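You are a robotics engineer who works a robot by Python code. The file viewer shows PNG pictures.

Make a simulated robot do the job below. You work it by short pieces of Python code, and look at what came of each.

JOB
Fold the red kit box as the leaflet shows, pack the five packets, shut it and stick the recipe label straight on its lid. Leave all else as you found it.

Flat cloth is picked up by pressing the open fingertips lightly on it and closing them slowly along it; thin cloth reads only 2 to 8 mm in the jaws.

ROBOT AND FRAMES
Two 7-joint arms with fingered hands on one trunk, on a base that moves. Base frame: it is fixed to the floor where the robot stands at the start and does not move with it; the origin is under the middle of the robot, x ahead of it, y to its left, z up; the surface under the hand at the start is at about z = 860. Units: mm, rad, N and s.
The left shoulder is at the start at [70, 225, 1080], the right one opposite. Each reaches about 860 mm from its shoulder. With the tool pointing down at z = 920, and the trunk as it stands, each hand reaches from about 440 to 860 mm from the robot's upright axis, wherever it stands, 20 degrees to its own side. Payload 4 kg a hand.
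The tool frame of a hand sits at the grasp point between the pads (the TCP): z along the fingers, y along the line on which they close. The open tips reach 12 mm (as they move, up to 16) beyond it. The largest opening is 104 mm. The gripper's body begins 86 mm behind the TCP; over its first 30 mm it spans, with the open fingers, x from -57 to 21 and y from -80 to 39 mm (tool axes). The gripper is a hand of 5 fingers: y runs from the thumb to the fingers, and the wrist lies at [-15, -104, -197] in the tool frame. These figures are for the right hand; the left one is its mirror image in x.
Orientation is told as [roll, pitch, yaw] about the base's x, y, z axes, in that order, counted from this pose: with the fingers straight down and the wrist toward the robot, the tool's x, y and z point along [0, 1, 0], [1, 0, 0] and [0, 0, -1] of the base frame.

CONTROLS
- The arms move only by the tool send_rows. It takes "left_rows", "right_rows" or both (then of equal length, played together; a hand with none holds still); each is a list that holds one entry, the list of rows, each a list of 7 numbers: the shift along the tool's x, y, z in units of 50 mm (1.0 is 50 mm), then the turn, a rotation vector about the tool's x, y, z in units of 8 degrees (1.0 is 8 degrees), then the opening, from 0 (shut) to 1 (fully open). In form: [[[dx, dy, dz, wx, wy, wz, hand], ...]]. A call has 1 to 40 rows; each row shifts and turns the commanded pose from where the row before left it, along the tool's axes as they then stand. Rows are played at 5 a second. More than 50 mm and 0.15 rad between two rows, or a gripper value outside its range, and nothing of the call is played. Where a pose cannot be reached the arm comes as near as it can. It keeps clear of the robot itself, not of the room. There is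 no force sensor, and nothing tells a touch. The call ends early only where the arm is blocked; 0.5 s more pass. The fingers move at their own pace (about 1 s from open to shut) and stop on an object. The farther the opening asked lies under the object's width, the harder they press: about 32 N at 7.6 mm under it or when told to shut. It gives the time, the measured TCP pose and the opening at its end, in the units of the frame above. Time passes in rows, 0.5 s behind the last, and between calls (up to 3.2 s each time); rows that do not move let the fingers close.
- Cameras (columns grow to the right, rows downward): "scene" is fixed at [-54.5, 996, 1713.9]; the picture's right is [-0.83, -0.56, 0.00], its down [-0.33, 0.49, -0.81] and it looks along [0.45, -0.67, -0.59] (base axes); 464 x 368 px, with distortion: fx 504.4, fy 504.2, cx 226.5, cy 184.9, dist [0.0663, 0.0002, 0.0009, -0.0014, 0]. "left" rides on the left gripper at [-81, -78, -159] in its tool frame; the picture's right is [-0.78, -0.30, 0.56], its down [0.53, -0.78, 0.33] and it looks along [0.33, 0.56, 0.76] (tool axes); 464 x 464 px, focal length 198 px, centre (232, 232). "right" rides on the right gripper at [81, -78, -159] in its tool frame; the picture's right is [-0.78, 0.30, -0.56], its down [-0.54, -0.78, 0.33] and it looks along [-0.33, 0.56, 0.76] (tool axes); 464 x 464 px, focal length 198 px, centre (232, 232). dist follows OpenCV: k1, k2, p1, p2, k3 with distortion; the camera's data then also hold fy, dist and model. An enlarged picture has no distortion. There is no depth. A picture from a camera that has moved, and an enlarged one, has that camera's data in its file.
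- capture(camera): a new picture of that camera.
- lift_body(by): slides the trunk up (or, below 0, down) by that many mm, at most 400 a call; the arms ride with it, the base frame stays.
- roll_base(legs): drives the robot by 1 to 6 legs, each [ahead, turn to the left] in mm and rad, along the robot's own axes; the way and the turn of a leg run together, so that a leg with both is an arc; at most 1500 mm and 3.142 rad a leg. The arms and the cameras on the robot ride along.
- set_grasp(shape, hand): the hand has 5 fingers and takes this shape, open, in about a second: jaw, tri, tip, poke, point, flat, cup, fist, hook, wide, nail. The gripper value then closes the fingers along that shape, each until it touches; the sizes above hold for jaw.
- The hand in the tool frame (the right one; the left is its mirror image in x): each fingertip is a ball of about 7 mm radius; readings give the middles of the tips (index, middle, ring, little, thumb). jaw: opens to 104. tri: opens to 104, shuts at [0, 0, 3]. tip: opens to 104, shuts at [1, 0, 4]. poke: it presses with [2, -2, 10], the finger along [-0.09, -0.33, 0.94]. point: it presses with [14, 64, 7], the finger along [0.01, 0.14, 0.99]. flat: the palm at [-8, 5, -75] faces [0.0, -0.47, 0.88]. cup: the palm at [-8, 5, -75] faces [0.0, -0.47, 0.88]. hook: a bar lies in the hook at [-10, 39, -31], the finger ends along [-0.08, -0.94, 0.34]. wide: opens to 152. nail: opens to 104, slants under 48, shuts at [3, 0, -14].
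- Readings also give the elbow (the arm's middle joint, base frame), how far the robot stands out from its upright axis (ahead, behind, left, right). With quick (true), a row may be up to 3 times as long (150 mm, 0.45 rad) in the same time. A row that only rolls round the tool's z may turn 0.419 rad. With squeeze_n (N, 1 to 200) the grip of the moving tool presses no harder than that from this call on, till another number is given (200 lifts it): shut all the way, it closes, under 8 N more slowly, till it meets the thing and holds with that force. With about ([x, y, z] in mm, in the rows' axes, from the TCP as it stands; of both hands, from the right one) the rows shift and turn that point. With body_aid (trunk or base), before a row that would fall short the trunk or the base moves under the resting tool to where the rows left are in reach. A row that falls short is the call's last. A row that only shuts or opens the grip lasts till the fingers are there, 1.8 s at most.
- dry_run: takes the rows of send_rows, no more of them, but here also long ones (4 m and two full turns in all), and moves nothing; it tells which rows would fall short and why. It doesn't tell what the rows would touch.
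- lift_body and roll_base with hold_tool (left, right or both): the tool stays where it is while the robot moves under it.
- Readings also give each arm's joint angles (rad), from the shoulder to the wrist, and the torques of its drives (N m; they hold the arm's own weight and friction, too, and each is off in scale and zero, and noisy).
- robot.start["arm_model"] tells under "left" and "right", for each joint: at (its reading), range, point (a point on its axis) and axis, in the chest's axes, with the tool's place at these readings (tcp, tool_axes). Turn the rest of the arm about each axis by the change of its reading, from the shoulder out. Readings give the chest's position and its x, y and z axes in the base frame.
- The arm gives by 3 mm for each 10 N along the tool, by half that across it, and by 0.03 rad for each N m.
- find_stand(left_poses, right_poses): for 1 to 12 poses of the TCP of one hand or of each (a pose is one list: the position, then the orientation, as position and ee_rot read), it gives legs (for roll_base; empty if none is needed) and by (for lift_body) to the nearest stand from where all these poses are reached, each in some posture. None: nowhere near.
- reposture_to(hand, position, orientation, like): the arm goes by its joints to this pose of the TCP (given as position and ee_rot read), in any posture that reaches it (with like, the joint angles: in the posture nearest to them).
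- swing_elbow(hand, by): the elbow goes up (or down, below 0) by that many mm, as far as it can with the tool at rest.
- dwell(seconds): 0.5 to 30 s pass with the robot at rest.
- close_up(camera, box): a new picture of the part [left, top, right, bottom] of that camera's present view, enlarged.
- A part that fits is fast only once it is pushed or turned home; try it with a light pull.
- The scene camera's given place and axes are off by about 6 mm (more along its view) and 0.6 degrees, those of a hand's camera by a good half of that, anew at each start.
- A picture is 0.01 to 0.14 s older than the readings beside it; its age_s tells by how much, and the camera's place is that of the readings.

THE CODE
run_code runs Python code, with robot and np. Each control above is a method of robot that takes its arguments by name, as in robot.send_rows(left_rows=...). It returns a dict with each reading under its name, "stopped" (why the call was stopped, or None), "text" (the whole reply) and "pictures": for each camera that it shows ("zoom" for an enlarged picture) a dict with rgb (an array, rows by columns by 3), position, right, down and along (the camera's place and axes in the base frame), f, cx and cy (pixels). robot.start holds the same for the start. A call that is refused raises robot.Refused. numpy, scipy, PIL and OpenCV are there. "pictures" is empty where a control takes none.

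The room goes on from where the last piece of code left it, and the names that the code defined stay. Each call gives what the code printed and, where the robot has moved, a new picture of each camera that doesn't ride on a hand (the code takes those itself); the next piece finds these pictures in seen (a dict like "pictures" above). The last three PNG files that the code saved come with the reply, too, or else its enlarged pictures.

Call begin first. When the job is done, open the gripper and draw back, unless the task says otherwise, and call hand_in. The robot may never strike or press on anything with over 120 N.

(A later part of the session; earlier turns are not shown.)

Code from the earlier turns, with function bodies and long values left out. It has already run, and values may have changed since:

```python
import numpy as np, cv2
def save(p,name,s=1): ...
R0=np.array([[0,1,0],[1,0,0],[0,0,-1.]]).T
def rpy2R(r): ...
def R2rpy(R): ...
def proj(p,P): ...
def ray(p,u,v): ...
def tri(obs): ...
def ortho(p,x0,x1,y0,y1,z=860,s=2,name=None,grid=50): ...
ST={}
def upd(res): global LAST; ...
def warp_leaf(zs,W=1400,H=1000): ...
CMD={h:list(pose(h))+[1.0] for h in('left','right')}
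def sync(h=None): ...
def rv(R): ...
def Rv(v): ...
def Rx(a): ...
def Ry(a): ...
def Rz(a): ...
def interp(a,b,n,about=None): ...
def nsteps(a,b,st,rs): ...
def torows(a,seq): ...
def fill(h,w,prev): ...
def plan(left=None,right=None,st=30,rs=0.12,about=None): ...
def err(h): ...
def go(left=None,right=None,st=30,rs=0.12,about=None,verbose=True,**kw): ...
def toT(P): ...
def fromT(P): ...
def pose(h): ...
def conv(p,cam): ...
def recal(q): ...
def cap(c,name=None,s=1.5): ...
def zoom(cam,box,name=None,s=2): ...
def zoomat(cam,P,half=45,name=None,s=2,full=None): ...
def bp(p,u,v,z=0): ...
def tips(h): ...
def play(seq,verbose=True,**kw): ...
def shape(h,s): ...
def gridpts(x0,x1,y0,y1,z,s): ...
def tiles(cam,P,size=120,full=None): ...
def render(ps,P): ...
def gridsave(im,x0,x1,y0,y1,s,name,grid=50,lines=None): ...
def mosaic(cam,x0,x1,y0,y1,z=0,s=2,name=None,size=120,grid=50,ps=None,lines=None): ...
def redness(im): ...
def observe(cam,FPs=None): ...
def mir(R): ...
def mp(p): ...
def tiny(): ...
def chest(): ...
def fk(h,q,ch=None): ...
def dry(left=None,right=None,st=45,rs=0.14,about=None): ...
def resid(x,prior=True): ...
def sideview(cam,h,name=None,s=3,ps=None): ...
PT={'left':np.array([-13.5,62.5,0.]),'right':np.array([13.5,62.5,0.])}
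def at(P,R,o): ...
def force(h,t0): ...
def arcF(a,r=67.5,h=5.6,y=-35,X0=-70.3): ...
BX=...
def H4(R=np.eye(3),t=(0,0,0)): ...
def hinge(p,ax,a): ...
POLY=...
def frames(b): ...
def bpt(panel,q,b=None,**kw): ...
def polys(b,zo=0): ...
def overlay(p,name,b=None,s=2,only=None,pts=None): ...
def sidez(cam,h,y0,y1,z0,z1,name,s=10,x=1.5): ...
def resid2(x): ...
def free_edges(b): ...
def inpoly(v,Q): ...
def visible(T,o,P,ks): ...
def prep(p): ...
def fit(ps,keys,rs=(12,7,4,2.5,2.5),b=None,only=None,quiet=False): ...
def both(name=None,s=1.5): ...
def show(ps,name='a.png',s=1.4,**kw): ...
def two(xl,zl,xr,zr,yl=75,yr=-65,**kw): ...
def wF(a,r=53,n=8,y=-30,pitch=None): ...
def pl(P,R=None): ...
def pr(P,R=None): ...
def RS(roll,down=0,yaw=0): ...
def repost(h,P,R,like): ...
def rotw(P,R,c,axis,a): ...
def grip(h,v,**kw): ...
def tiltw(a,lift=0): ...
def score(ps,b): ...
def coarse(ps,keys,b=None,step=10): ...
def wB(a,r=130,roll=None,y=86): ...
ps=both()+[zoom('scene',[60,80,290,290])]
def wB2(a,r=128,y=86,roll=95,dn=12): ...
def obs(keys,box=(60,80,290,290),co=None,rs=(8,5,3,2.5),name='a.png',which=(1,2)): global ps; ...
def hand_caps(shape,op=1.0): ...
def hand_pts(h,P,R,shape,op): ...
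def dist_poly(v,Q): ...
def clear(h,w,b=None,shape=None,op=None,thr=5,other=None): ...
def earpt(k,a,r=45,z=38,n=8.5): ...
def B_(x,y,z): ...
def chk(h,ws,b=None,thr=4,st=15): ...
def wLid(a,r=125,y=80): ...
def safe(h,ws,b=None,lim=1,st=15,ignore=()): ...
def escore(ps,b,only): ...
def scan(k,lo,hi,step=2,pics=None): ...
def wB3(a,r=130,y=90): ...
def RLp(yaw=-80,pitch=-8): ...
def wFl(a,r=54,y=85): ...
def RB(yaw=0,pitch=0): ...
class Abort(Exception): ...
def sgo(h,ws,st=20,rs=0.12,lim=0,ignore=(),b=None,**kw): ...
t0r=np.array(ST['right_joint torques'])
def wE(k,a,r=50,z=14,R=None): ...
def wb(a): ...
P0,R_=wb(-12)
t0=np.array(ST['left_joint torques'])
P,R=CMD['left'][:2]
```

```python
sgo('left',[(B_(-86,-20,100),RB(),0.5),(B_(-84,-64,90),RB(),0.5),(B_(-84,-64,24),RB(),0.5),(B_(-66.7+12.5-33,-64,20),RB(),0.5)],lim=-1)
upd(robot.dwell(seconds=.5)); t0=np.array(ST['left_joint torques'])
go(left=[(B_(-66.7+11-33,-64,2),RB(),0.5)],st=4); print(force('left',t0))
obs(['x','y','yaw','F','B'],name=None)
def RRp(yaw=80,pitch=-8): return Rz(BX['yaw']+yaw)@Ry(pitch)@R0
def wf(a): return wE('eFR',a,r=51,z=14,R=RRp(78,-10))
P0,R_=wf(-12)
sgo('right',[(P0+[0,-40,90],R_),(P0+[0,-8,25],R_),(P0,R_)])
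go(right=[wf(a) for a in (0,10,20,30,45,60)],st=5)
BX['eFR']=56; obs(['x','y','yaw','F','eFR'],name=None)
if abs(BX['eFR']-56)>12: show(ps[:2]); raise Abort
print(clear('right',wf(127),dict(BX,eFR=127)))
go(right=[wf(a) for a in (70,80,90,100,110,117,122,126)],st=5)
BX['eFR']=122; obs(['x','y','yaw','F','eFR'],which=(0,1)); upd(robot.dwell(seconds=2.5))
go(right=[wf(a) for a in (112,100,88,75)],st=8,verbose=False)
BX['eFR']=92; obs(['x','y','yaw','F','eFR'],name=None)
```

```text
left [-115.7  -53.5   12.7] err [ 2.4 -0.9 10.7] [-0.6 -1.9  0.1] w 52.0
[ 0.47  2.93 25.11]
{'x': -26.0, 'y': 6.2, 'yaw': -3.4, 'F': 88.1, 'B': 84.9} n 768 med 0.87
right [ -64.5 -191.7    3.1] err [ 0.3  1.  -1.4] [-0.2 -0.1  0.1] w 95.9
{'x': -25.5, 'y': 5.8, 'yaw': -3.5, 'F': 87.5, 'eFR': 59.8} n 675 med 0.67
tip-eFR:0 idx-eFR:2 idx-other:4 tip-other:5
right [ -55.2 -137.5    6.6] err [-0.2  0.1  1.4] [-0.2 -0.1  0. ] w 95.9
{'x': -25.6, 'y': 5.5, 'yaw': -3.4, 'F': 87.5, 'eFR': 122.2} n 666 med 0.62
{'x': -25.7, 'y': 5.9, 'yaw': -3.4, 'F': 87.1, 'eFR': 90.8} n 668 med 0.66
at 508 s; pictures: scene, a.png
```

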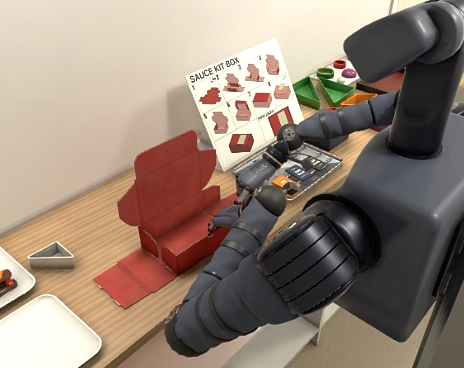

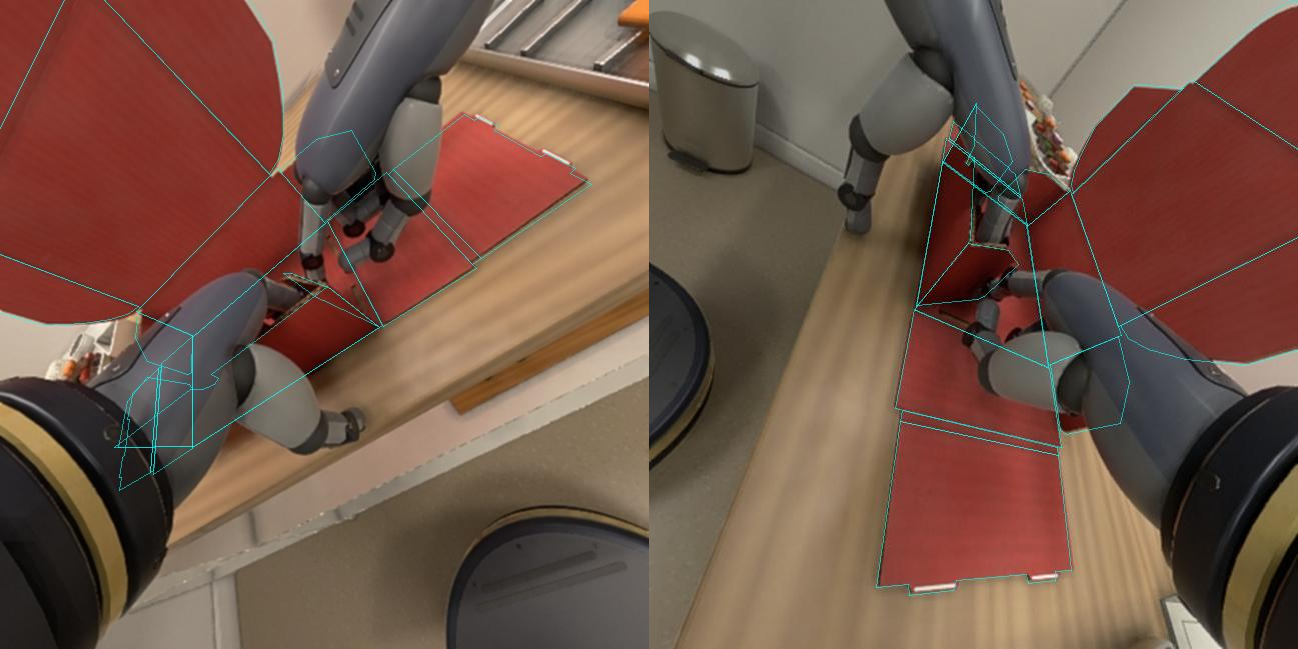

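```python
def wb(a): return wE('eBR',a,r=54,z=18,R=RRp(72,-18))
P,R=CMD['right'][:2]; P0,R_=wb(-12)
sgo('right',[(P+[0,-40,15],),(P0+[-60,-55,40],R_),(P0+[5,-45,30],R_),(P0+[5,-15,5],R_),(P0,R_)])
print(tips('right').round(0).tolist())
go(right=[wb(a) for a in (0,10,20,30,45,60)],st=5)
BX['eBR']=56; obs(['x','y','yaw','B','eBR','lid'],name=None)
if abs(BX['eBR']-56)>12: show(ps[:2]); raise Abort
def wb(a): return wE('eBR',a,r=54,z=18,R=RRp(72,-18))
print(clear('right',wb(127),dict(BX,eBR=127)))
go(right=[wb(a) for a in (70,80,90,100,110,117,122,127)],st=5)
BX['eBR']=122; obs(['x','y','yaw','B','eBR'],name=None); upd(robot.dwell(seconds=2.5))
go(right=[wb(a) for a in (112,100,88,75)],st=8,verbose=False)
P,R=CMD['right'][:2]; sgo('right',[(P+[-10,-40,10],),(P+[-40,-70,80],)])
BX['eBR']=92; obs(['x','y','yaw','B','eBR','F','eFR','lid'],which=(0,1))
```

```text
[[53.0, -155.0, 18.0], [44.0, -240.0, 50.0], [57.0, -248.0, 54.0], [67.0, -257.0, 59.0], [35.0, -188.0, 33.0]]
right [ -16.9 -195.4    1.1] err [ 0.2 -0.4 -1.3] [-0.1 -0.1 -0.1] w 0.1
{'x': -25.0, 'y': 5.5, 'yaw': -3.4, 'B': 92.0, 'eBR': 61.3, 'lid': 2.6} n 707 med 0.75
tip-eBR:0 idx-eBR:1 palm-dR:1 thumb-eFR:5 lit-dR:5
right [ -21.  -134.7   -1.6] err [-0.2  0.3  0.6] [-0.   0.   0.1] w 95.9
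{'x': -25.9, 'y': 5.9, 'yaw': -3.4, 'B': 91.9, 'eBR': 118.1} n 636 med 0.66
{'x': -25.4, 'y': 5.7, 'yaw': -3.3, 'B': 91.3, 'eBR': 97.5, 'F': 87.6, 'eFR': 95.7, 'lid': 2.5} n 716 med 0.75
at 525 s; pictures: scene, a.png
```

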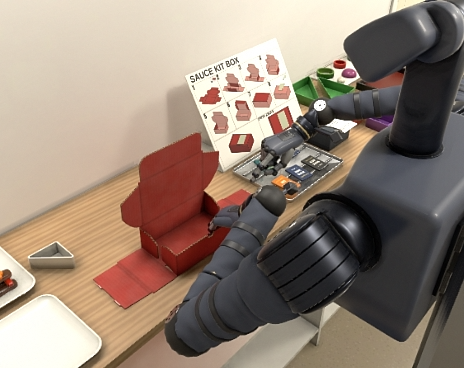

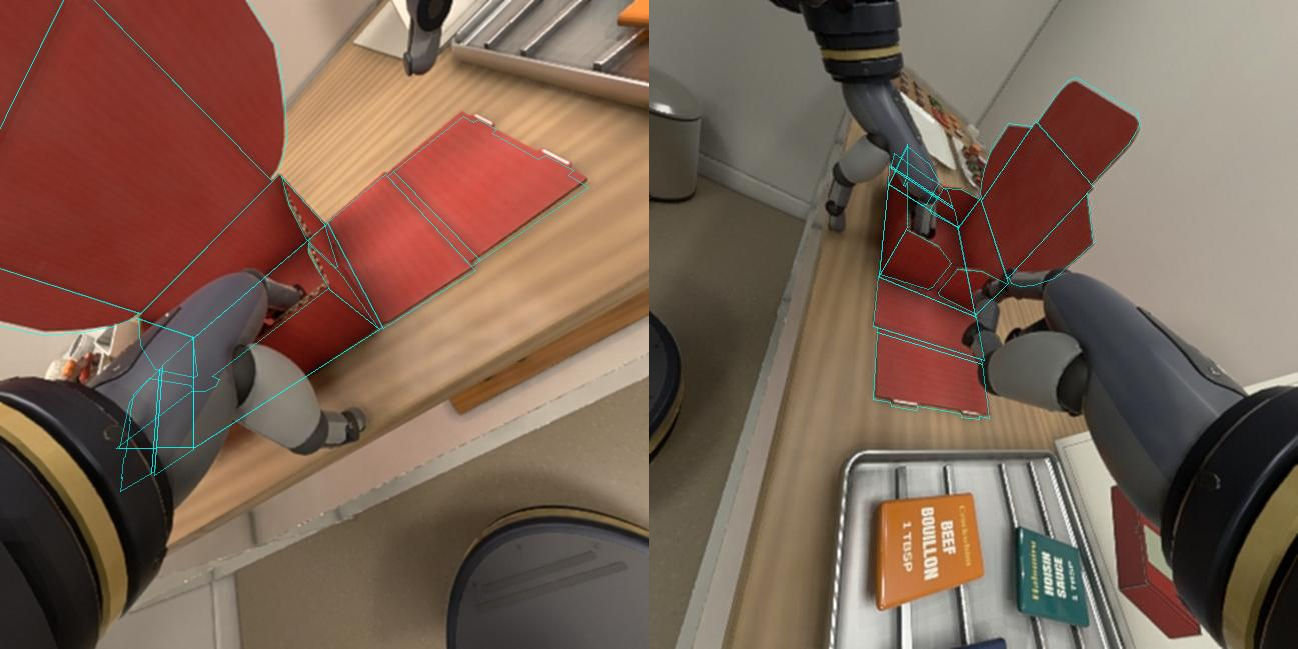

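```python
obs(['x','y','yaw','B','lid','dR','dL'],name=None)
RLr=Rz(BX['yaw'])@mir(Rx(25)@RS(95,0,0))
def wLid(a,r=150,y=-78): return pr(bpt('lid',(66.7+r,y,9),B=a),RLr)
P0=wLid(102)[0]
sgo('right',[(P0+[-20,-150,40],RLr),(P0+[0,-60,10],RLr),(P0,RLr)],st=25)
print(clear('right',wLid(79),dict(BX,B=79)))
go(right=[wLid(a) for a in (92,86,81,78)],st=5)
BX['B']=79; obs(['x','y','yaw','B','lid'],name=None)
go(right=[wLid(a) for a in (90,100)],st=8,verbose=False)
BX['B']=84; obs(['x','y','yaw','B','lid','dL','dR','eBL','eBR'],which=(0,2))
print(bpt('dL',(190,154)),bpt('dR',(190,-154)),bpt('base',(62,150)),bpt('base',(62,-150)))
```

```text
{'x': -25.4, 'y': 5.6, 'yaw': -3.3, 'B': 91.5, 'lid': 2.3, 'dR': 2.8, 'dL': 6.7} n 720 med 0.74
idx-lid:-1 tip-lid:0 idx-dR:1 tip-dR:2
right [ -7.1 -80.7 132.1] err [-1.5  0.9  0.4] [0.2 0.1 0.2] w 96.0
{'x': -26.8, 'y': 6.3, 'yaw': -3.2, 'B': 80.1, 'lid': 0.1} n 698 med 0.76
{'x': -26.4, 'y': 6.0, 'yaw': -3.2, 'B': 83.5, 'lid': -0.8, 'dL': 7.7, 'dR': 0.2, 'eBL': 91.5, 'eBR': 95.3} n 690 med 0.67
[ 55.81 155.11 123.39] [  46.07 -152.31  122.45] [ 43.85 152.28   0.  ] [  27.19 -147.26    0.  ]
at 535 s; pictures: scene, a.png
```

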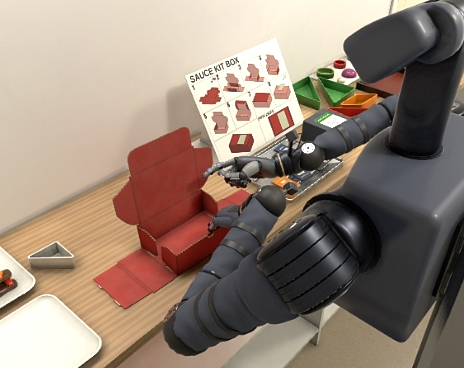

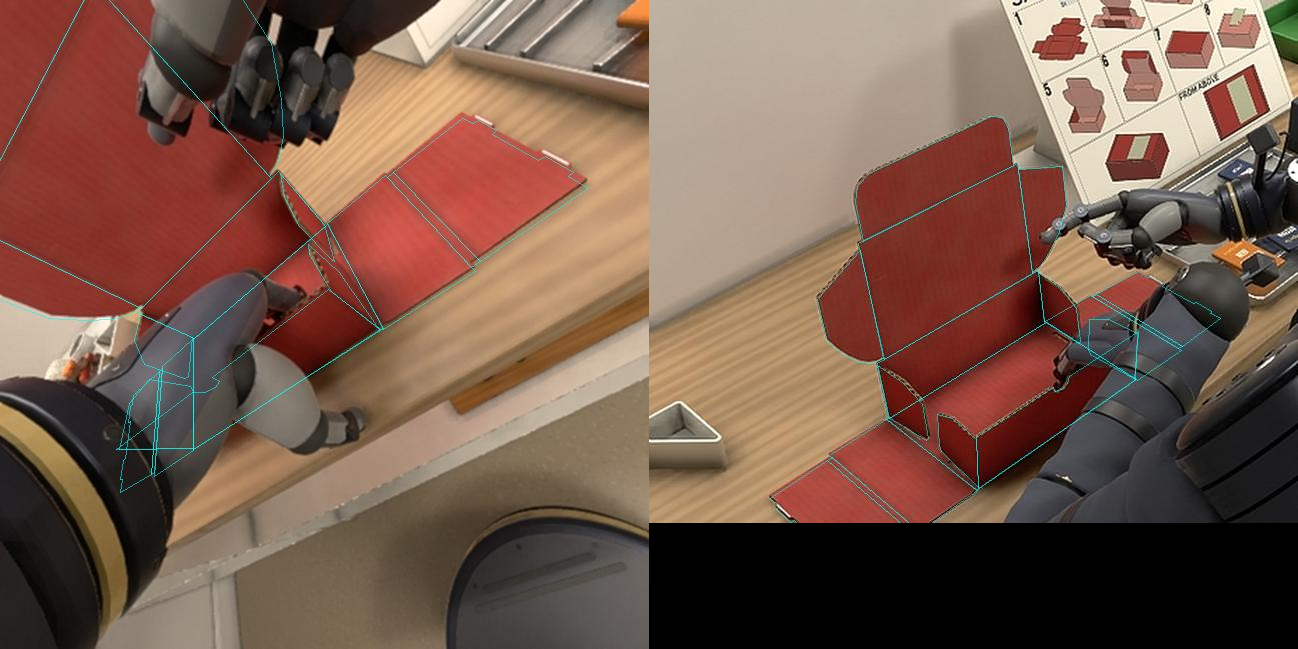

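```python
P,R=CMD['right'][:2]
sgo('right',[(P+[-10,-80,30],),(P+[-20,-200,60],)],st=25)
go(left=[(B_(-85,-64,19),RB(),0.5)],st=5,verbose=False)
sgo('left',[(B_(-72,-40,19),RB(),0.3),(B_(-72,-11,19),RB(),0.3)],lim=-1)
print(ST['left_fingertips'])
R_=Rz(-0.7)@R0
w=[(np.array([-112-66.7+8.5-23,-6,19]),R_,0.3)]
print(dry(left=w)); go(left=w,st=5)
BX.update(x=-112,yaw=-1); obs(['x','y','yaw','B','F'],co=['x','y','yaw'],box=(60,110,310,340),which=(1,2))
```

```text
[[-6.5, 19.2, 2.5], [10.7, 20.6, 2.5], [26.5, 23.1, 1.0], [43.3, 25.3, -12.2], [-0.5, -14.6, 0.6]]
ok
left [-192.1   -5.4   17.1] err [ 1.1  0.6 -1.9] [-0.  -0.2 -0.2] w 29.6
coarse {'x': -111.1, 'y': 4.5, 'yaw': -2.1} 10949.0
{'x': -108.9, 'y': 5.6, 'yaw': -2.6, 'B': 86.7, 'F': 88.8} n 780 med 0.69
at 544 s; pictures: scene, a.png
```

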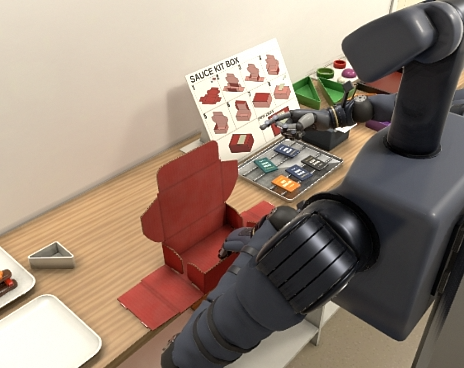

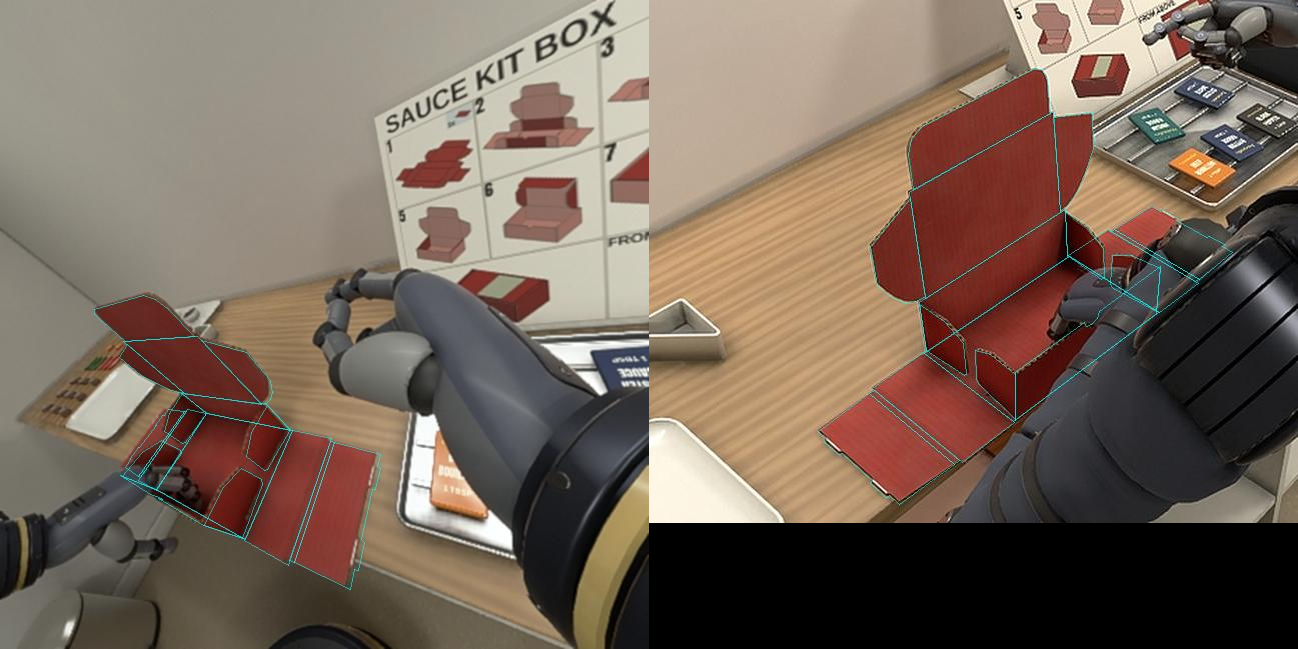

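```python
sgo('left',[(B_(-72,-11,22),RB(),0.3),(B_(-72,-15,92),RB(),0.3),(B_(0,-45,92),RB(),0.3),(B_(3,-50,22),RB(),0.4)],lim=-1)
upd(robot.dwell(seconds=.5)); t0=np.array(ST['left_joint torques'])
go(left=[(B_(4,-50,5),RB(),0.4)],st=4); print(force('left',t0))
obs(['x','y','yaw','B','F'],name=None)
RPr=Rz(22)@Ry(-62)@R0
def wS(s,a,r=55,x=-58,n=8.5,R=None):
    k='S'+s; sg=1 if s=='L' else -1
    P=bpt(k,(x,sg*(107.5+r),-n),**{k:a}); return pl(P,R) if s=='L' else pr(P,R)
print(wS('R',0,R=RPr)[0]+RPr@PT['right'])
for a in (-20,0,20,40,60,80,88): print(a,clear('right',wS('R',a,R=RPr),dict(BX,SR=max(a,0))))
P0=wS('R',-25,R=RPr)[0]
w0=[pr((-190,-300,140),Rz(45)@Ry(-35)@R0),(P0+[-50,-10,100],RPr),(P0+[-50,-10,0],RPr),(P0,RPr)]
print(safe('right',w0)); print(dry(right=w0+[wS('R',a,R=RPr) for a in (0,40,85)])); tiny()
```

```text
left [-106.1  -45.    14.8] err [ 1.1 -0.6  9.8] [-0.5 -0.1 -0.1] w 43.3
[-1.84  2.36 22.82]
{'x': -108.1, 'y': 5.4, 'yaw': -2.6, 'B': 86.9, 'F': 89.7} n 596 med 0.76
[-173.52 -154.27   -8.5 ]
-20 
0 idx-SR:-8 tip-SR:-7 tip-s1R:-1 idx-s1R:-1 idx-s2R:4 tip-s2R:5
20 tip-SR:-5 idx-SR:-5 tip-s1R:-2 idx-s1R:-2 tip-s2R:3 idx-s2R:3
40 tip-SR:-2 idx-SR:-2 idx-s1R:-1 tip-s1R:0 idx-s2R:3 tip-s2R:4
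60 tip-SR:0 idx-SR:1 idx-s1R:2 tip-s1R:3
80 tip-SR:0 idx-SR:4
88 tip-SR:0
True
ok
at 549 s; pictures: scene, t.png
```

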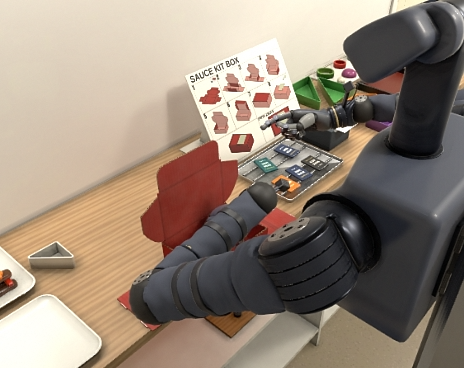

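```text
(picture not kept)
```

```python
P0=wS('R',-25,x=-54,R=RPr)[0]
w0=[pr((-190,-300,140),Rz(45)@Ry(-35)@R0),(P0+[-50,-10,100],RPr),(P0+[-50,-10,0],RPr),(P0,RPr)]
sgo('right',w0,st=30,rs=0.14)
go(right=[wS('R',a,x=x,r=53,R=RPr) for a,x in ((-10,-54),(0,-54),(10,-54),(20,-52),(30,-48),(40,-45),(50,-45))],st=5)
BX['SR']=52; obs(['x','y','yaw','SR','s1R','F','B'],box=(60,110,310,340),which=(0,1)); print(ST['right_joint angles'])
```

```text
right [-181.4 -165.3  -20.6] err [ 0.6 -1.4 -0.6] [0.2 0.1 0.2] w 96.0
{'x': -107.5, 'y': 6.1, 'yaw': -2.5, 'SR': 50.6, 's1R': 0.9, 'F': 88.1, 'B': 87.4} n 627 med 0.53
[-0.653, 0.009, 0.119, 1.84, 2.423, -0.731, -2.391]
at 558 s; pictures: scene, a.png
```

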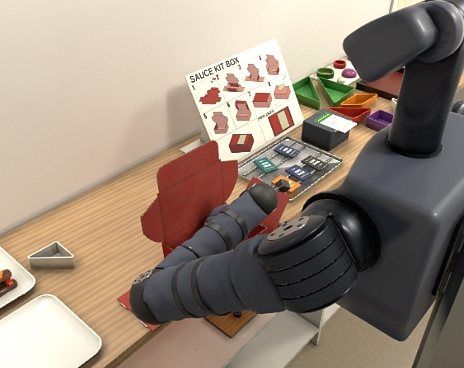

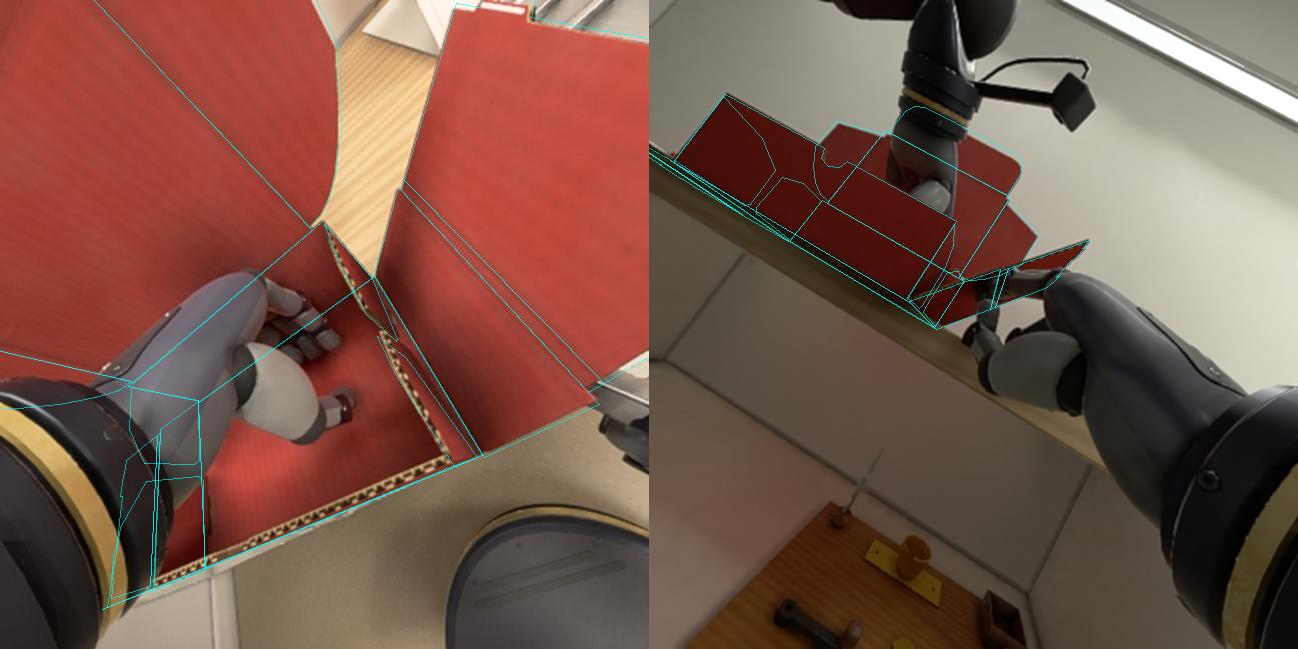

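```python
go(right=[wS('R',a,x=-42,r=54,R=RPr) for a in (60,70,78,84,89,92)],st=5)
BX['SR']=90; obs(['x','y','yaw','SR','s1R','F','B'],box=(60,110,310,340),which=(0,1))
upd(robot.dwell(seconds=5))
go(right=[wS('R',a,x=-42,r=54,R=RPr) for a in (80,65,50,40)],st=8,verbose=False)
obs([],name=None) if False else None
ps=both(); print(scan('SR',40,90)); fit(ps,['x','y','yaw','SR','s1R'],rs=(4,2.5))
```

```text
right [-176.9 -131.7   -1.2] err [-0.3 -2.1 -0.3] [ 0.6 -0.1  0.1] w 0.0
{'x': -107.5, 'y': 4.8, 'yaw': -2.4, 'SR': 90.2, 's1R': 1.3, 'F': 87.8, 'B': 87.2} n 577 med 0.51
66.0
{'x': -107.2, 'y': 5.7, 'yaw': -2.4, 'SR': 65.6, 's1R': 0.3} n 392 med 0.44
at 567 s; pictures: scene, a.png
```

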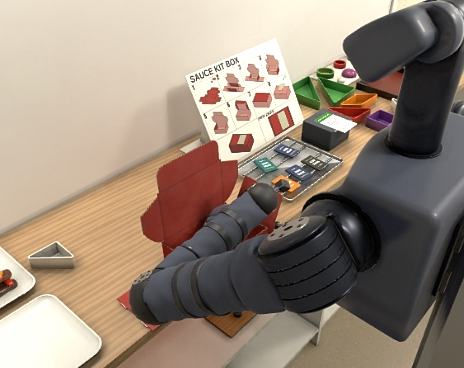

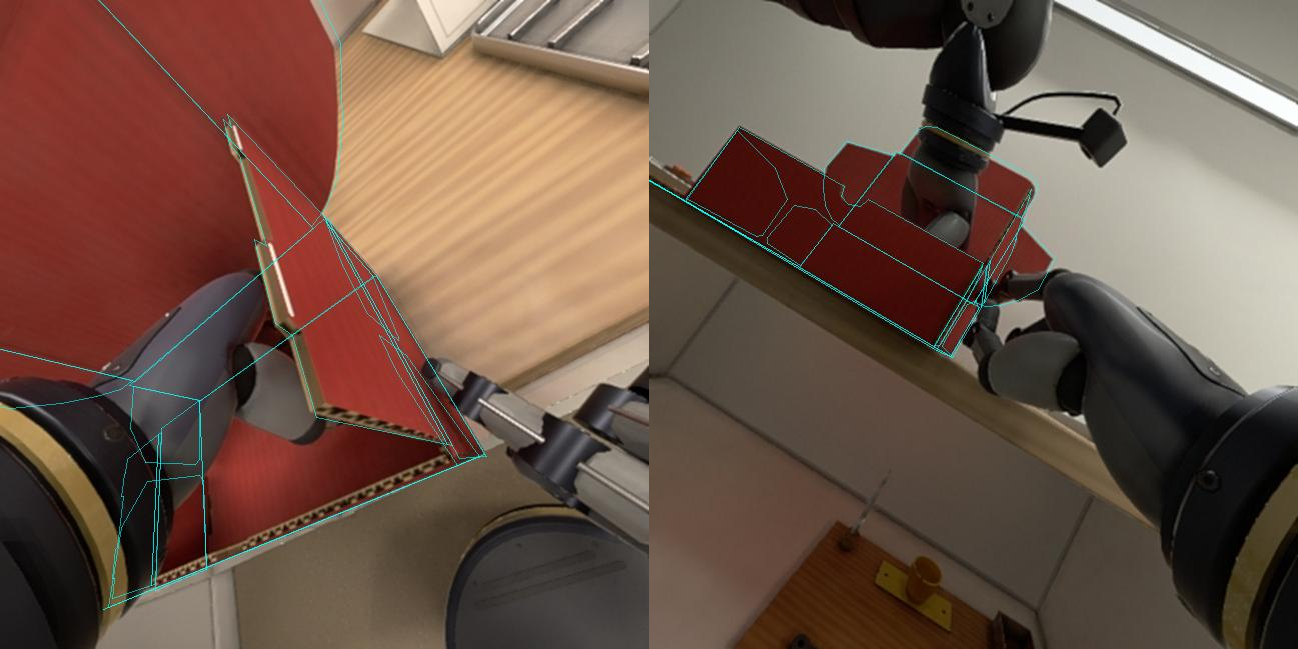

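```python
P,R=CMD['right'][:2]
sgo('right',[(P+[-40,-20,10],),(P+[-50,-90,100],),pr((-170,-320,170),Rz(55)@Ry(-30)@R0)],st=30,rs=0.14)
print(ST['right_joint angles'])
go(left=[(B_(3,-50,21),RB(),0.4)],st=5,verbose=False)
sgo('left',[(B_(0,35,21),RB(),0.4)],lim=-1)
go(left=[(B_(-20,35,21),RB(),0.4),(B_(-28,35,21),RB(),0.4)],st=4,verbose=False)
BX['x']-=8; obs(['x','y','yaw','SR','F','B'],co=['x','yaw'],box=(60,110,310,340),which=(1,2))
```

```text
[-0.808, 0.965, 0.77, 1.96, 2.238, -1.079, -1.297]
coarse {'x': -114.2, 'yaw': -1.7} 12922.0
{'x': -114.2, 'y': 6.1, 'yaw': -2.0, 'SR': 64.4, 'F': 85.9, 'B': 87.0} n 692 med 0.73
at 575 s; pictures: scene, a.png
```

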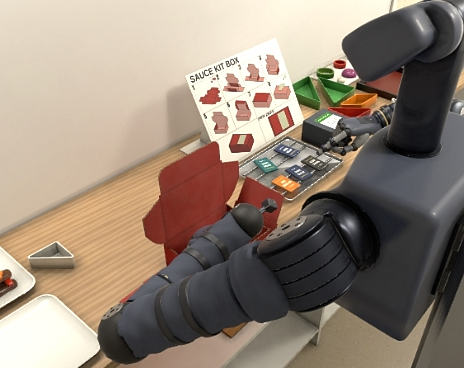

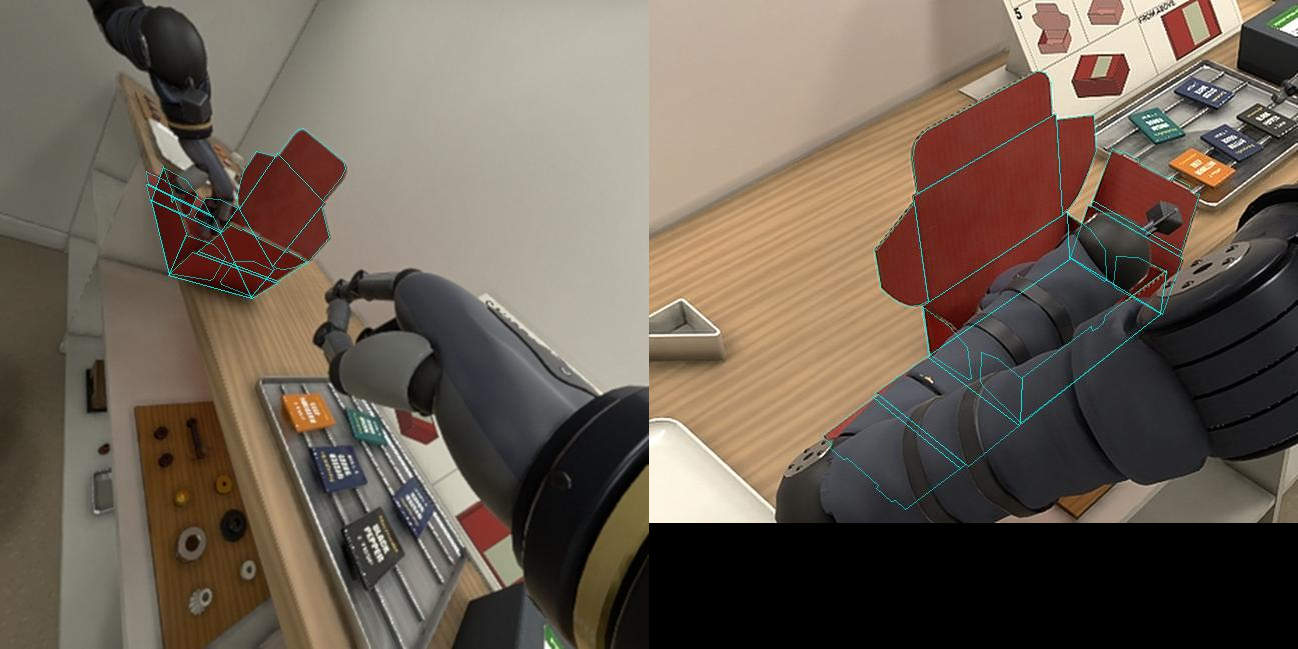

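```python
sgo('left',[(B_(-8,35,22),RB(),0.35),(B_(-10,35,110),RB(),0.3),((-130,200,170),Rz(-30)@Ry(-10)@R0),((-130,300,170),Rz(-45)@Ry(-25)@R0)],lim=-6,st=25)
shape('left','point'); shape('right','jaw')
go(right=[((-150,-300,270),Rz(50)@Ry(-15)@R0,0.3)],verbose=False)
repost('right',(-130,-290,290),Rz(20)@Ry(-5)@R0,[1.3,0.9,-1.0,2.1,1.1,-1.6,0.8])
obs(['x','y','yaw','SR','F','B'],box=(60,110,310,340),name=None)
w=[(B_(-20,-60,200),RB(10),0.3),(B_(-5,45,120),RB(),0.3),(B_(5,50,22),RB(),0.35)]
print(safe('right',w)); tiny()
```

```text
left point 95.9 [[-14.8, 64.3, -1.1], [10.2, -8.6, -52.0], [25.5, -10.3, -59.6], [38.2, -11.1, -62.0], [-19.7, 34.2, -27.6]] None
right jaw 96.5 [[6.3, 55.7, 3.9], [-10.7, 49.8, 4.5], [-27.0, 52.6, 2.1], [-43.2, 46.3, -15.0], [0.9, -56.5, 2.5]] None
right repost None [0.492, 1.571, -0.138, 2.361, 1.487, -1.162, 0.504] [-0.69  0.41 -0.6 ] [-0.06 -0.01 -0.09]
{'x': -115.1, 'y': 5.1, 'yaw': -1.7, 'SR': 66.7, 'F': 85.9, 'B': 86.5} n 1080 med 0.82
True
at 588 s; pictures: scene, t.png
```

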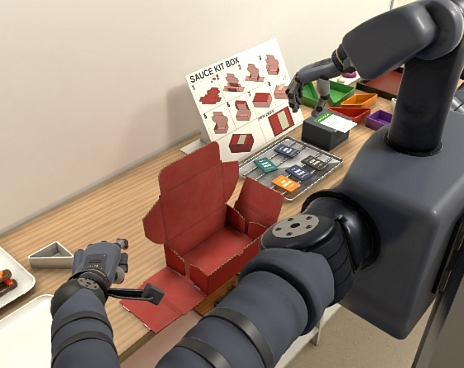

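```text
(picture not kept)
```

```python
sgo('right',w[:2],st=30); print(toT(ST['right_elbow']),ST['right_joint angles'])
sgo('right',w[2:],st=20); print(toT(ST['right_elbow']))
upd(robot.dwell(seconds=.5)); t0r=np.array(ST['right_joint torques'])
go(right=[(B_(8,50,5),RB(),0.35)],st=4); print(force('right',t0r))
obs(['x','y','yaw','SR','F','B'],box=(60,110,310,340),name=None)
RPl=mir(RPr)
P0=wS('L',-25,x=-56,R=RPl)[0]; print(P0+RPl@PT['left'])
w0=[pl((-190,280,140),Rz(-45)@Ry(-35)@R0),(P0+[-50,10,100],RPl),(P0+[-50,10,0],RPl),(P0,RPl)]
sgo('left',w0,st=30,rs=0.14)
go(left=[wS('L',a,x=x,r=53,R=RPl) for a,x in ((-10,-56),(0,-56),(10,-56),(20,-52),(30,-48),(40,-45),(50,-45))],st=5)
BX['SL']=52; obs(['x','y','yaw','SL','s1L','F','B','dL'],box=(60,110,310,340),which=(0,1)); print(ST['left_joint angles'])
```

```text
[-163.76 -262.75  282.4 ] [1.239, 0.19, -1.525, 2.04, 0.623, -1.843, 1.719]
[-181.61 -265.05  242.9 ]
right [-105.4   56.4   14.7] err [0.1 1.6 9.7] [ 0.5 -0.1  0.2] w 35.7
[-1.86 -1.68 20.09]
{'x': -115.4, 'y': 6.1, 'yaw': -1.6, 'SR': 63.6, 'F': 86.8, 'B': 86.8} n 842 med 0.69
[-167.06  161.33  -30.95]
left hand would fall short: row 4, 5, 6, 7, 8, 9, 10, 11, 12, 13 (row 4: joint 3, 5 at its end (1 is at the shoulder); short by 8.0 mm and 0.035 rad; another posture of the arm reaches the last pose; with body_aid the robot looks for a place from which the rows are in reach)
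Traceback (most recent call last):
  File "code79", line 10, in <module>
    sgo('left',w0,st=30,rs=0.14)
    ~~~^^^^^^^^^^^^^^^^^^^^^^^^^
  File "code64", line 4, in sgo
    if not safe(h,ws,b=b,lim=lim,ignore=ignore): raise Abort('not safe')
                                                 ^^^^^^^^^^^^^^^^^^^^^^^
Abort: not safe
at 594 s; pictures: scene, 918_zoom.png
```

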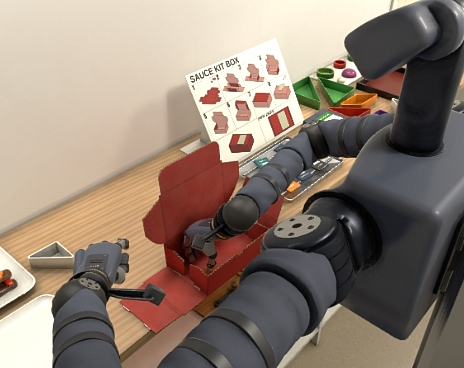

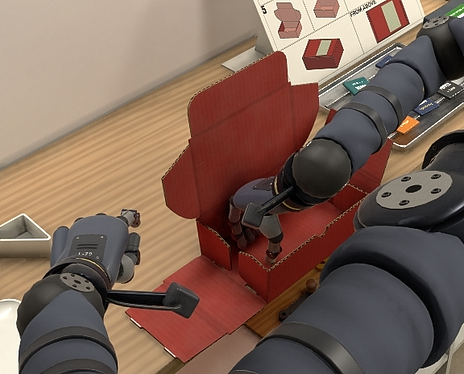

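```python
print(ST['left_joint angles'],toT(ST['left_elbow']))
tail=[wS('L',a,x=x,r=53,R=RPl) for a,x in ((0,-56),(40,-45),(90,-42))]
cands=[[pl((-150,250,130),Rz(-10)@Ry(-40)@R0),(P0+[-50,10,100],RPl),(P0+[-50,10,0],RPl),(P0,RPl)],
[pl((-170,220,80),Rz(-45)@Ry(-35)@R0),pl((-220,190,10),Rz(-45)@Ry(-45)@R0),(P0+[-50,10,0],RPl),(P0,RPl)],
[pl((-130,200,150),Rz(-5)@Ry(-30)@R0),pl((-200,180,80),Rz(-5)@Ry(-50)@R0),(P0+[-50,10,0],RPl),(P0,RPl)]]
for c in cands: print(dry(left=c+tail))
tiny()
```

```text
[1.131, 1.751, -1.501, 2.215, 2.393, -0.304, -1.101] [-513.    558.04  407.4 ]
ok
left hand would fall short: row 3, 4, 5, 6, 7, 8, 9, 10, 11, 12, 13 (row 3: joint 3, 5 at its end (1 is at the shoulder); short by 19.0 mm and 0.017 rad; another posture of the arm reaches the last pose; with body_aid the robot looks for a place from which the rows are in reach)
left hand would fall short: row 4, 5, 6 (row 4: joint 4 at its end (1 is at the shoulder); short by 18.0 mm and 0.105 rad; another posture of the arm reaches the last pose; with body_aid the robot looks for a place from which the rows are in reach)
at 594 s; pictures: scene, t.png
```

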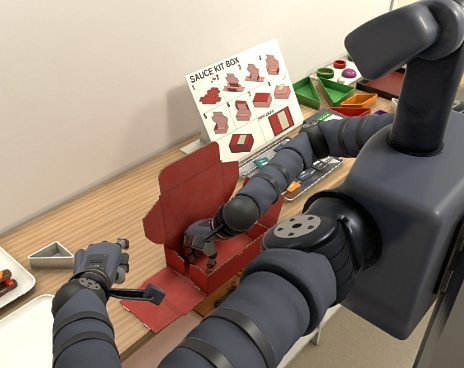

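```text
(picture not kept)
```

```python
sgo('left',cands[0],st=30,rs=0.14)
go(left=[wS('L',a,x=x,r=53,R=RPl) for a,x in ((-10,-56),(0,-56),(10,-56),(20,-52),(30,-48),(40,-45),(50,-45))],st=5)
BX['SL']=52; obs(['x','y','yaw','SL','s1L','F','B','dL'],box=(60,110,310,340),which=(1,2)); print(ST['left_joint angles'])
print([ (a,round(float(np.min([dist_poly(POLY['s2L'],(np.c_[polys(BX)['dL'],np.ones(7)]@np.linalg.inv(frames(dict(BX,SL=a))['s2L']).T)[:,:3])])),1)) for a in (60,70,80,90)])
```

```text
left [-178.6  180.6  -21.6] err [-0.2  1.8 -1.6] [-0.  -0.1  0.2] w 95.9
{'x': -117.4, 'y': 6.7, 'yaw': -1.4, 'SL': 48.6, 's1L': 0.2, 'F': 88.9, 'B': 85.5, 'dL': 8.0} n 760 med 0.63
[0.55, 0.948, -1.988, 1.812, 1.503, 1.449, -0.745]
[(60, 22.3), (70, 7.3), (80, 6.8), (90, 7.6)]
at 603 s; pictures: scene, a.png
```

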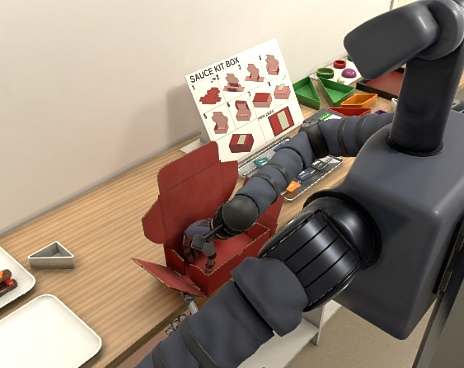

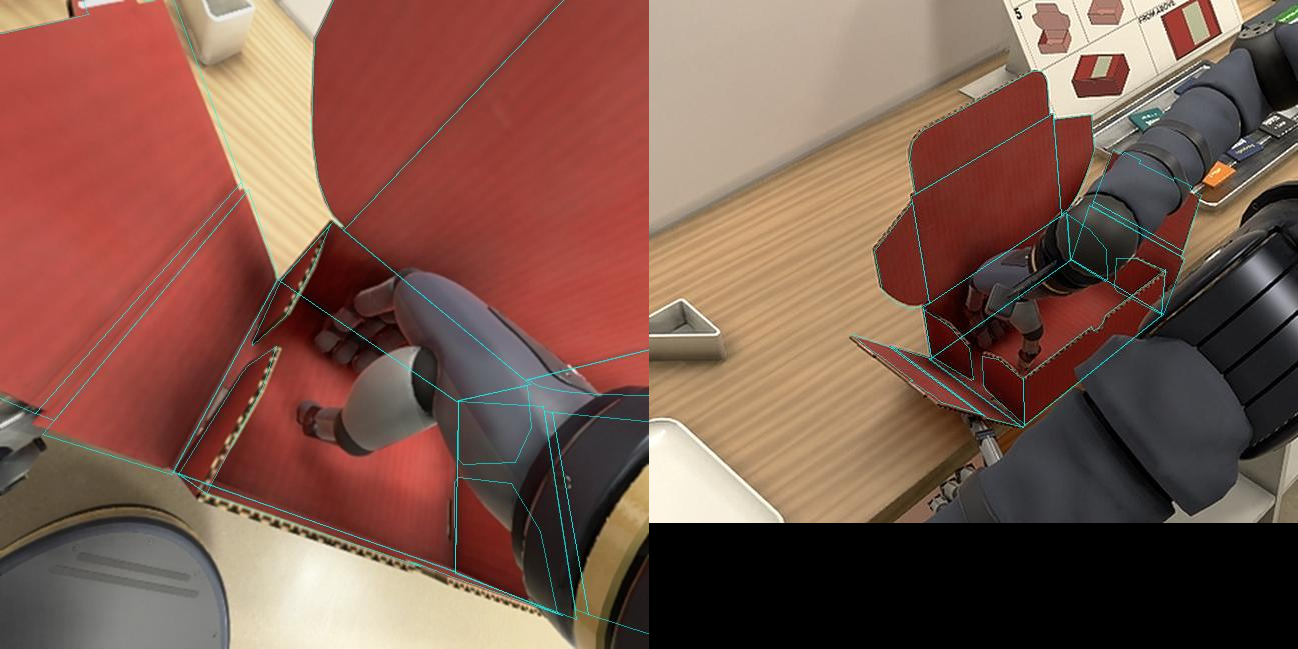

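```python
go(left=[wS('L',a,x=-42,r=54,R=RPl) for a in (60,70,78,84,89,93)],st=5)
BX['SL']=90; obs(['x','y','yaw','SL','s1L','F','B'],box=(60,110,310,340),which=(1,2))
upd(robot.dwell(seconds=6))
go(left=[wS('L',a,x=-42,r=54,R=RPl) for a in (80,65,50,40)],st=8,verbose=False)
ps=both()+[zoom('scene',(60,110,310,340))]; print(scan('SL',40,90)); fit(ps,['x','y','yaw','SL','s1L'],rs=(4,2.5))
```

```text
left [-178.9  147.2   -3.7] err [-0.1  2.8 -2.9] [-0.2 -0.1  0. ] w 95.9
{'x': -119.4, 'y': 8.4, 'yaw': -1.3, 'SL': 90.6, 's1L': 2.8, 'F': 91.0, 'B': 85.2} n 648 med 0.64
68.0
{'x': -118.2, 'y': 7.0, 'yaw': -1.0, 'SL': 67.9, 's1L': 0.2} n 689 med 0.78
at 613 s; pictures: scene, a.png
```

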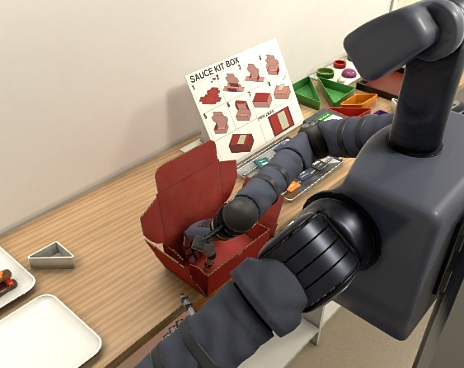

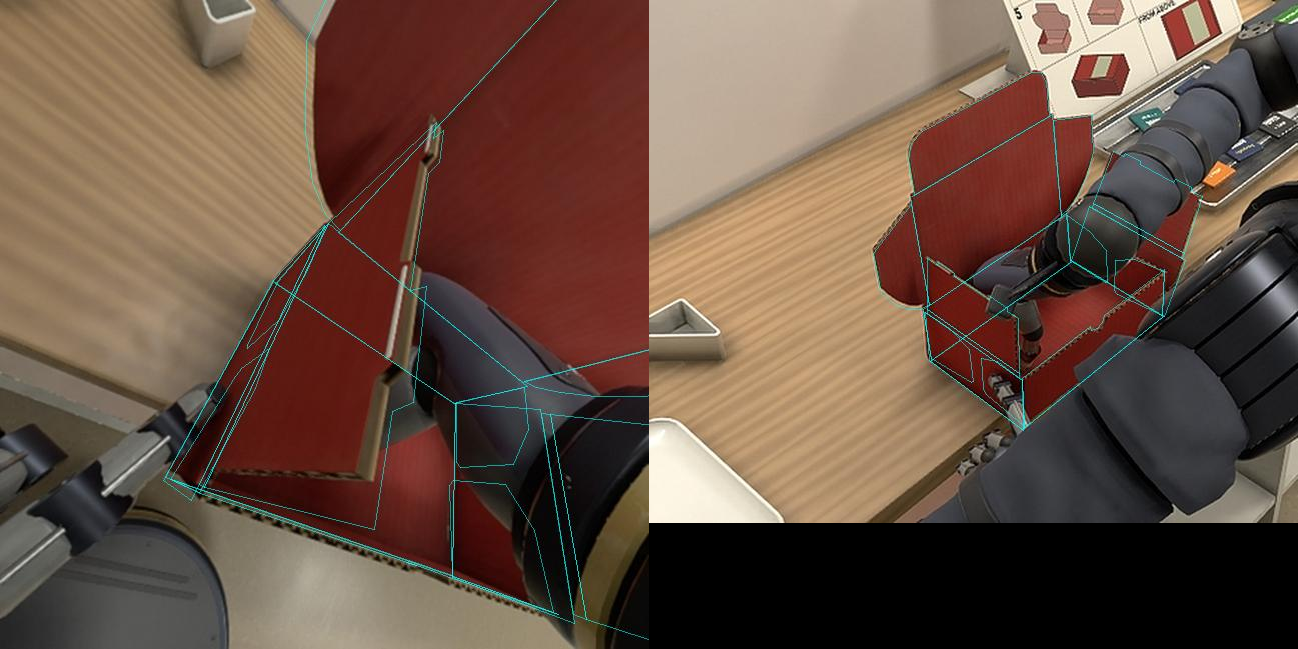

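```python
P,R=CMD['left'][:2]
sgo('left',[(P+[-40,20,10],),(P+[-50,90,100],),pl((-150,300,170),Rz(-15)@Ry(-40)@R0)],st=30,rs=0.14)
BX.update(x=-115.5,y=6,yaw=-1.5,F=87)
go(right=[(B_(7,50,20),RB(),0.35)],st=5,verbose=False)
sgo('right',[(B_(5,11,20),RB(),0.35)],lim=-1)
go(right=[(B_(20,11,20),RB(),0.35),(B_(26+60,11,20),RB(),0.35)],st=5,verbose=False)
go(right=[(B_(26+40,11,20),RB(),0.35)],st=8,verbose=False)
BX['x']+=60; obs(['x','y','yaw','SR','SL','F','B'],co=['x','y','yaw'],box=(60,110,310,340),which=(1,2)); print(ST['left_joint angles'])
```

```text
coarse {'x': -42.4, 'y': 7.8, 'yaw': -2.7} 14480.0
{'x': -43.8, 'y': 6.6, 'yaw': -3.0, 'SR': 63.6, 'SL': 65.3, 'F': 89.4, 'B': 83.0} n 793 med 0.67
[0.826, 1.855, -1.874, 2.429, 1.735, 0.749, -0.646]
at 622 s; pictures: scene, a.png
```

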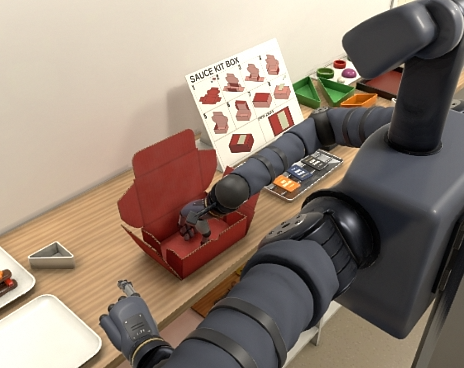

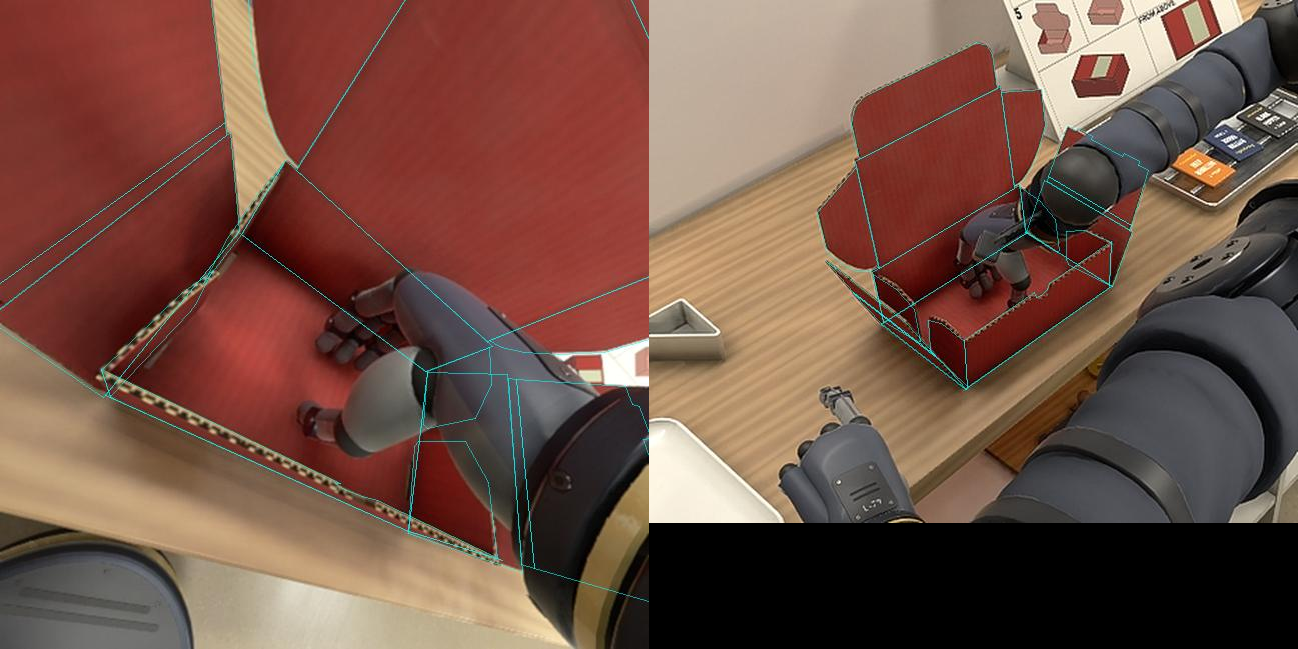

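```python
sgo('right',[(B_(0,-28,20),RB(),0.4)],lim=-1); upd(robot.dwell(seconds=.5)); t0r=np.array(ST['right_joint torques'])
go(right=[(B_(1,-28,4),RB(),0.4)],st=4); print(force('right',t0r))
w=[((-140,380,260),)]; print(dry(left=w))
sgo('left',[(CMD['left'][0]+[60,40,130],)],st=30)
shape('left','jaw')
repost('left',(-60,400,290),Rz(-90)@Ry(-35)@R0,[0.3,1.2,0.0,1.6,1.8,-1.3,-1.0])
JAW=[]
for op in (1,0.8,0.65,0.5,0.35,0.2,0.1):
    grip('left',op,verbose=False); upd(robot.dwell(seconds=0.8)); f=np.array(ST['left_fingertips']); JAW.append((op,f)); print(op,ST['left_gripper_width'],f.tolist())
tiny()
```

```text
right [-43.5 -20.   14. ] err [ 0.8  1.4 10. ] [ 0.4 -0.2  0.2] w 42.5
[-0.5 -1.2 19.9]
ok
left jaw 92.1 [[-7.6, 59.2, 2.9], [10.6, 52.0, 5.3], [27.8, 55.3, 1.1], [43.4, 47.4, -14.0], [-1.1, -55.3, 2.4]] None
left repost None [0.949, 1.063, -0.468, 1.075, 2.367, -1.88, -1.335] [ 0.19 -0.   -0.3 ] [-0.12  0.09  0.07]
1 101.9 [[-5.9, 58.8, 3.6], [10.6, 59.2, 3.5], [26.5, 58.4, -0.1], [43.1, 54.7, -17.5], [0.5, -60.2, 2.3]]
0.8 82.4 [[-5.9, 49.3, 4.1], [11.1, 49.3, 3.9], [26.6, 48.8, 0.2], [41.6, 48.5, -14.7], [-0.2, -50.2, 2.6]]
0.65 68.1 [[-5.5, 40.2, 3.5], [11.4, 40.4, 4.1], [27.1, 42.4, -0.2], [42.4, 43.1, -11.3], [-0.9, -40.6, 2.8]]
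0.5 52.2 [[-5.9, 32.3, 4.4], [11.3, 33.1, 3.6], [27.3, 34.0, -0.3], [42.3, 35.7, -12.2], [0.1, -34.3, 2.9]]
0.35 37.2 [[-5.6, 24.5, 4.7], [10.7, 24.3, 3.8], [27.1, 25.8, -0.6], [43.0, 27.8, -12.0], [-0.2, -25.9, 2.9]]
0.2 20.2 [[-6.1, 17.1, 4.1], [10.2, 16.5, 4.3], [27.2, 17.8, -0.4], [42.8, 20.0, -11.4], [0.0, -18.0, 2.5]]
0.1 10.4 [[-6.4, 12.3, 4.5], [11.6, 13.3, 3.7], [27.4, 12.4, 0.2], [42.8, 13.9, -12.0], [-0.2, -12.8, 3.0]]
at 644 s; pictures: scene, t.png
```

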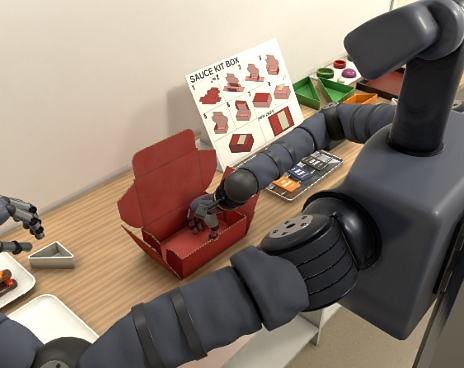

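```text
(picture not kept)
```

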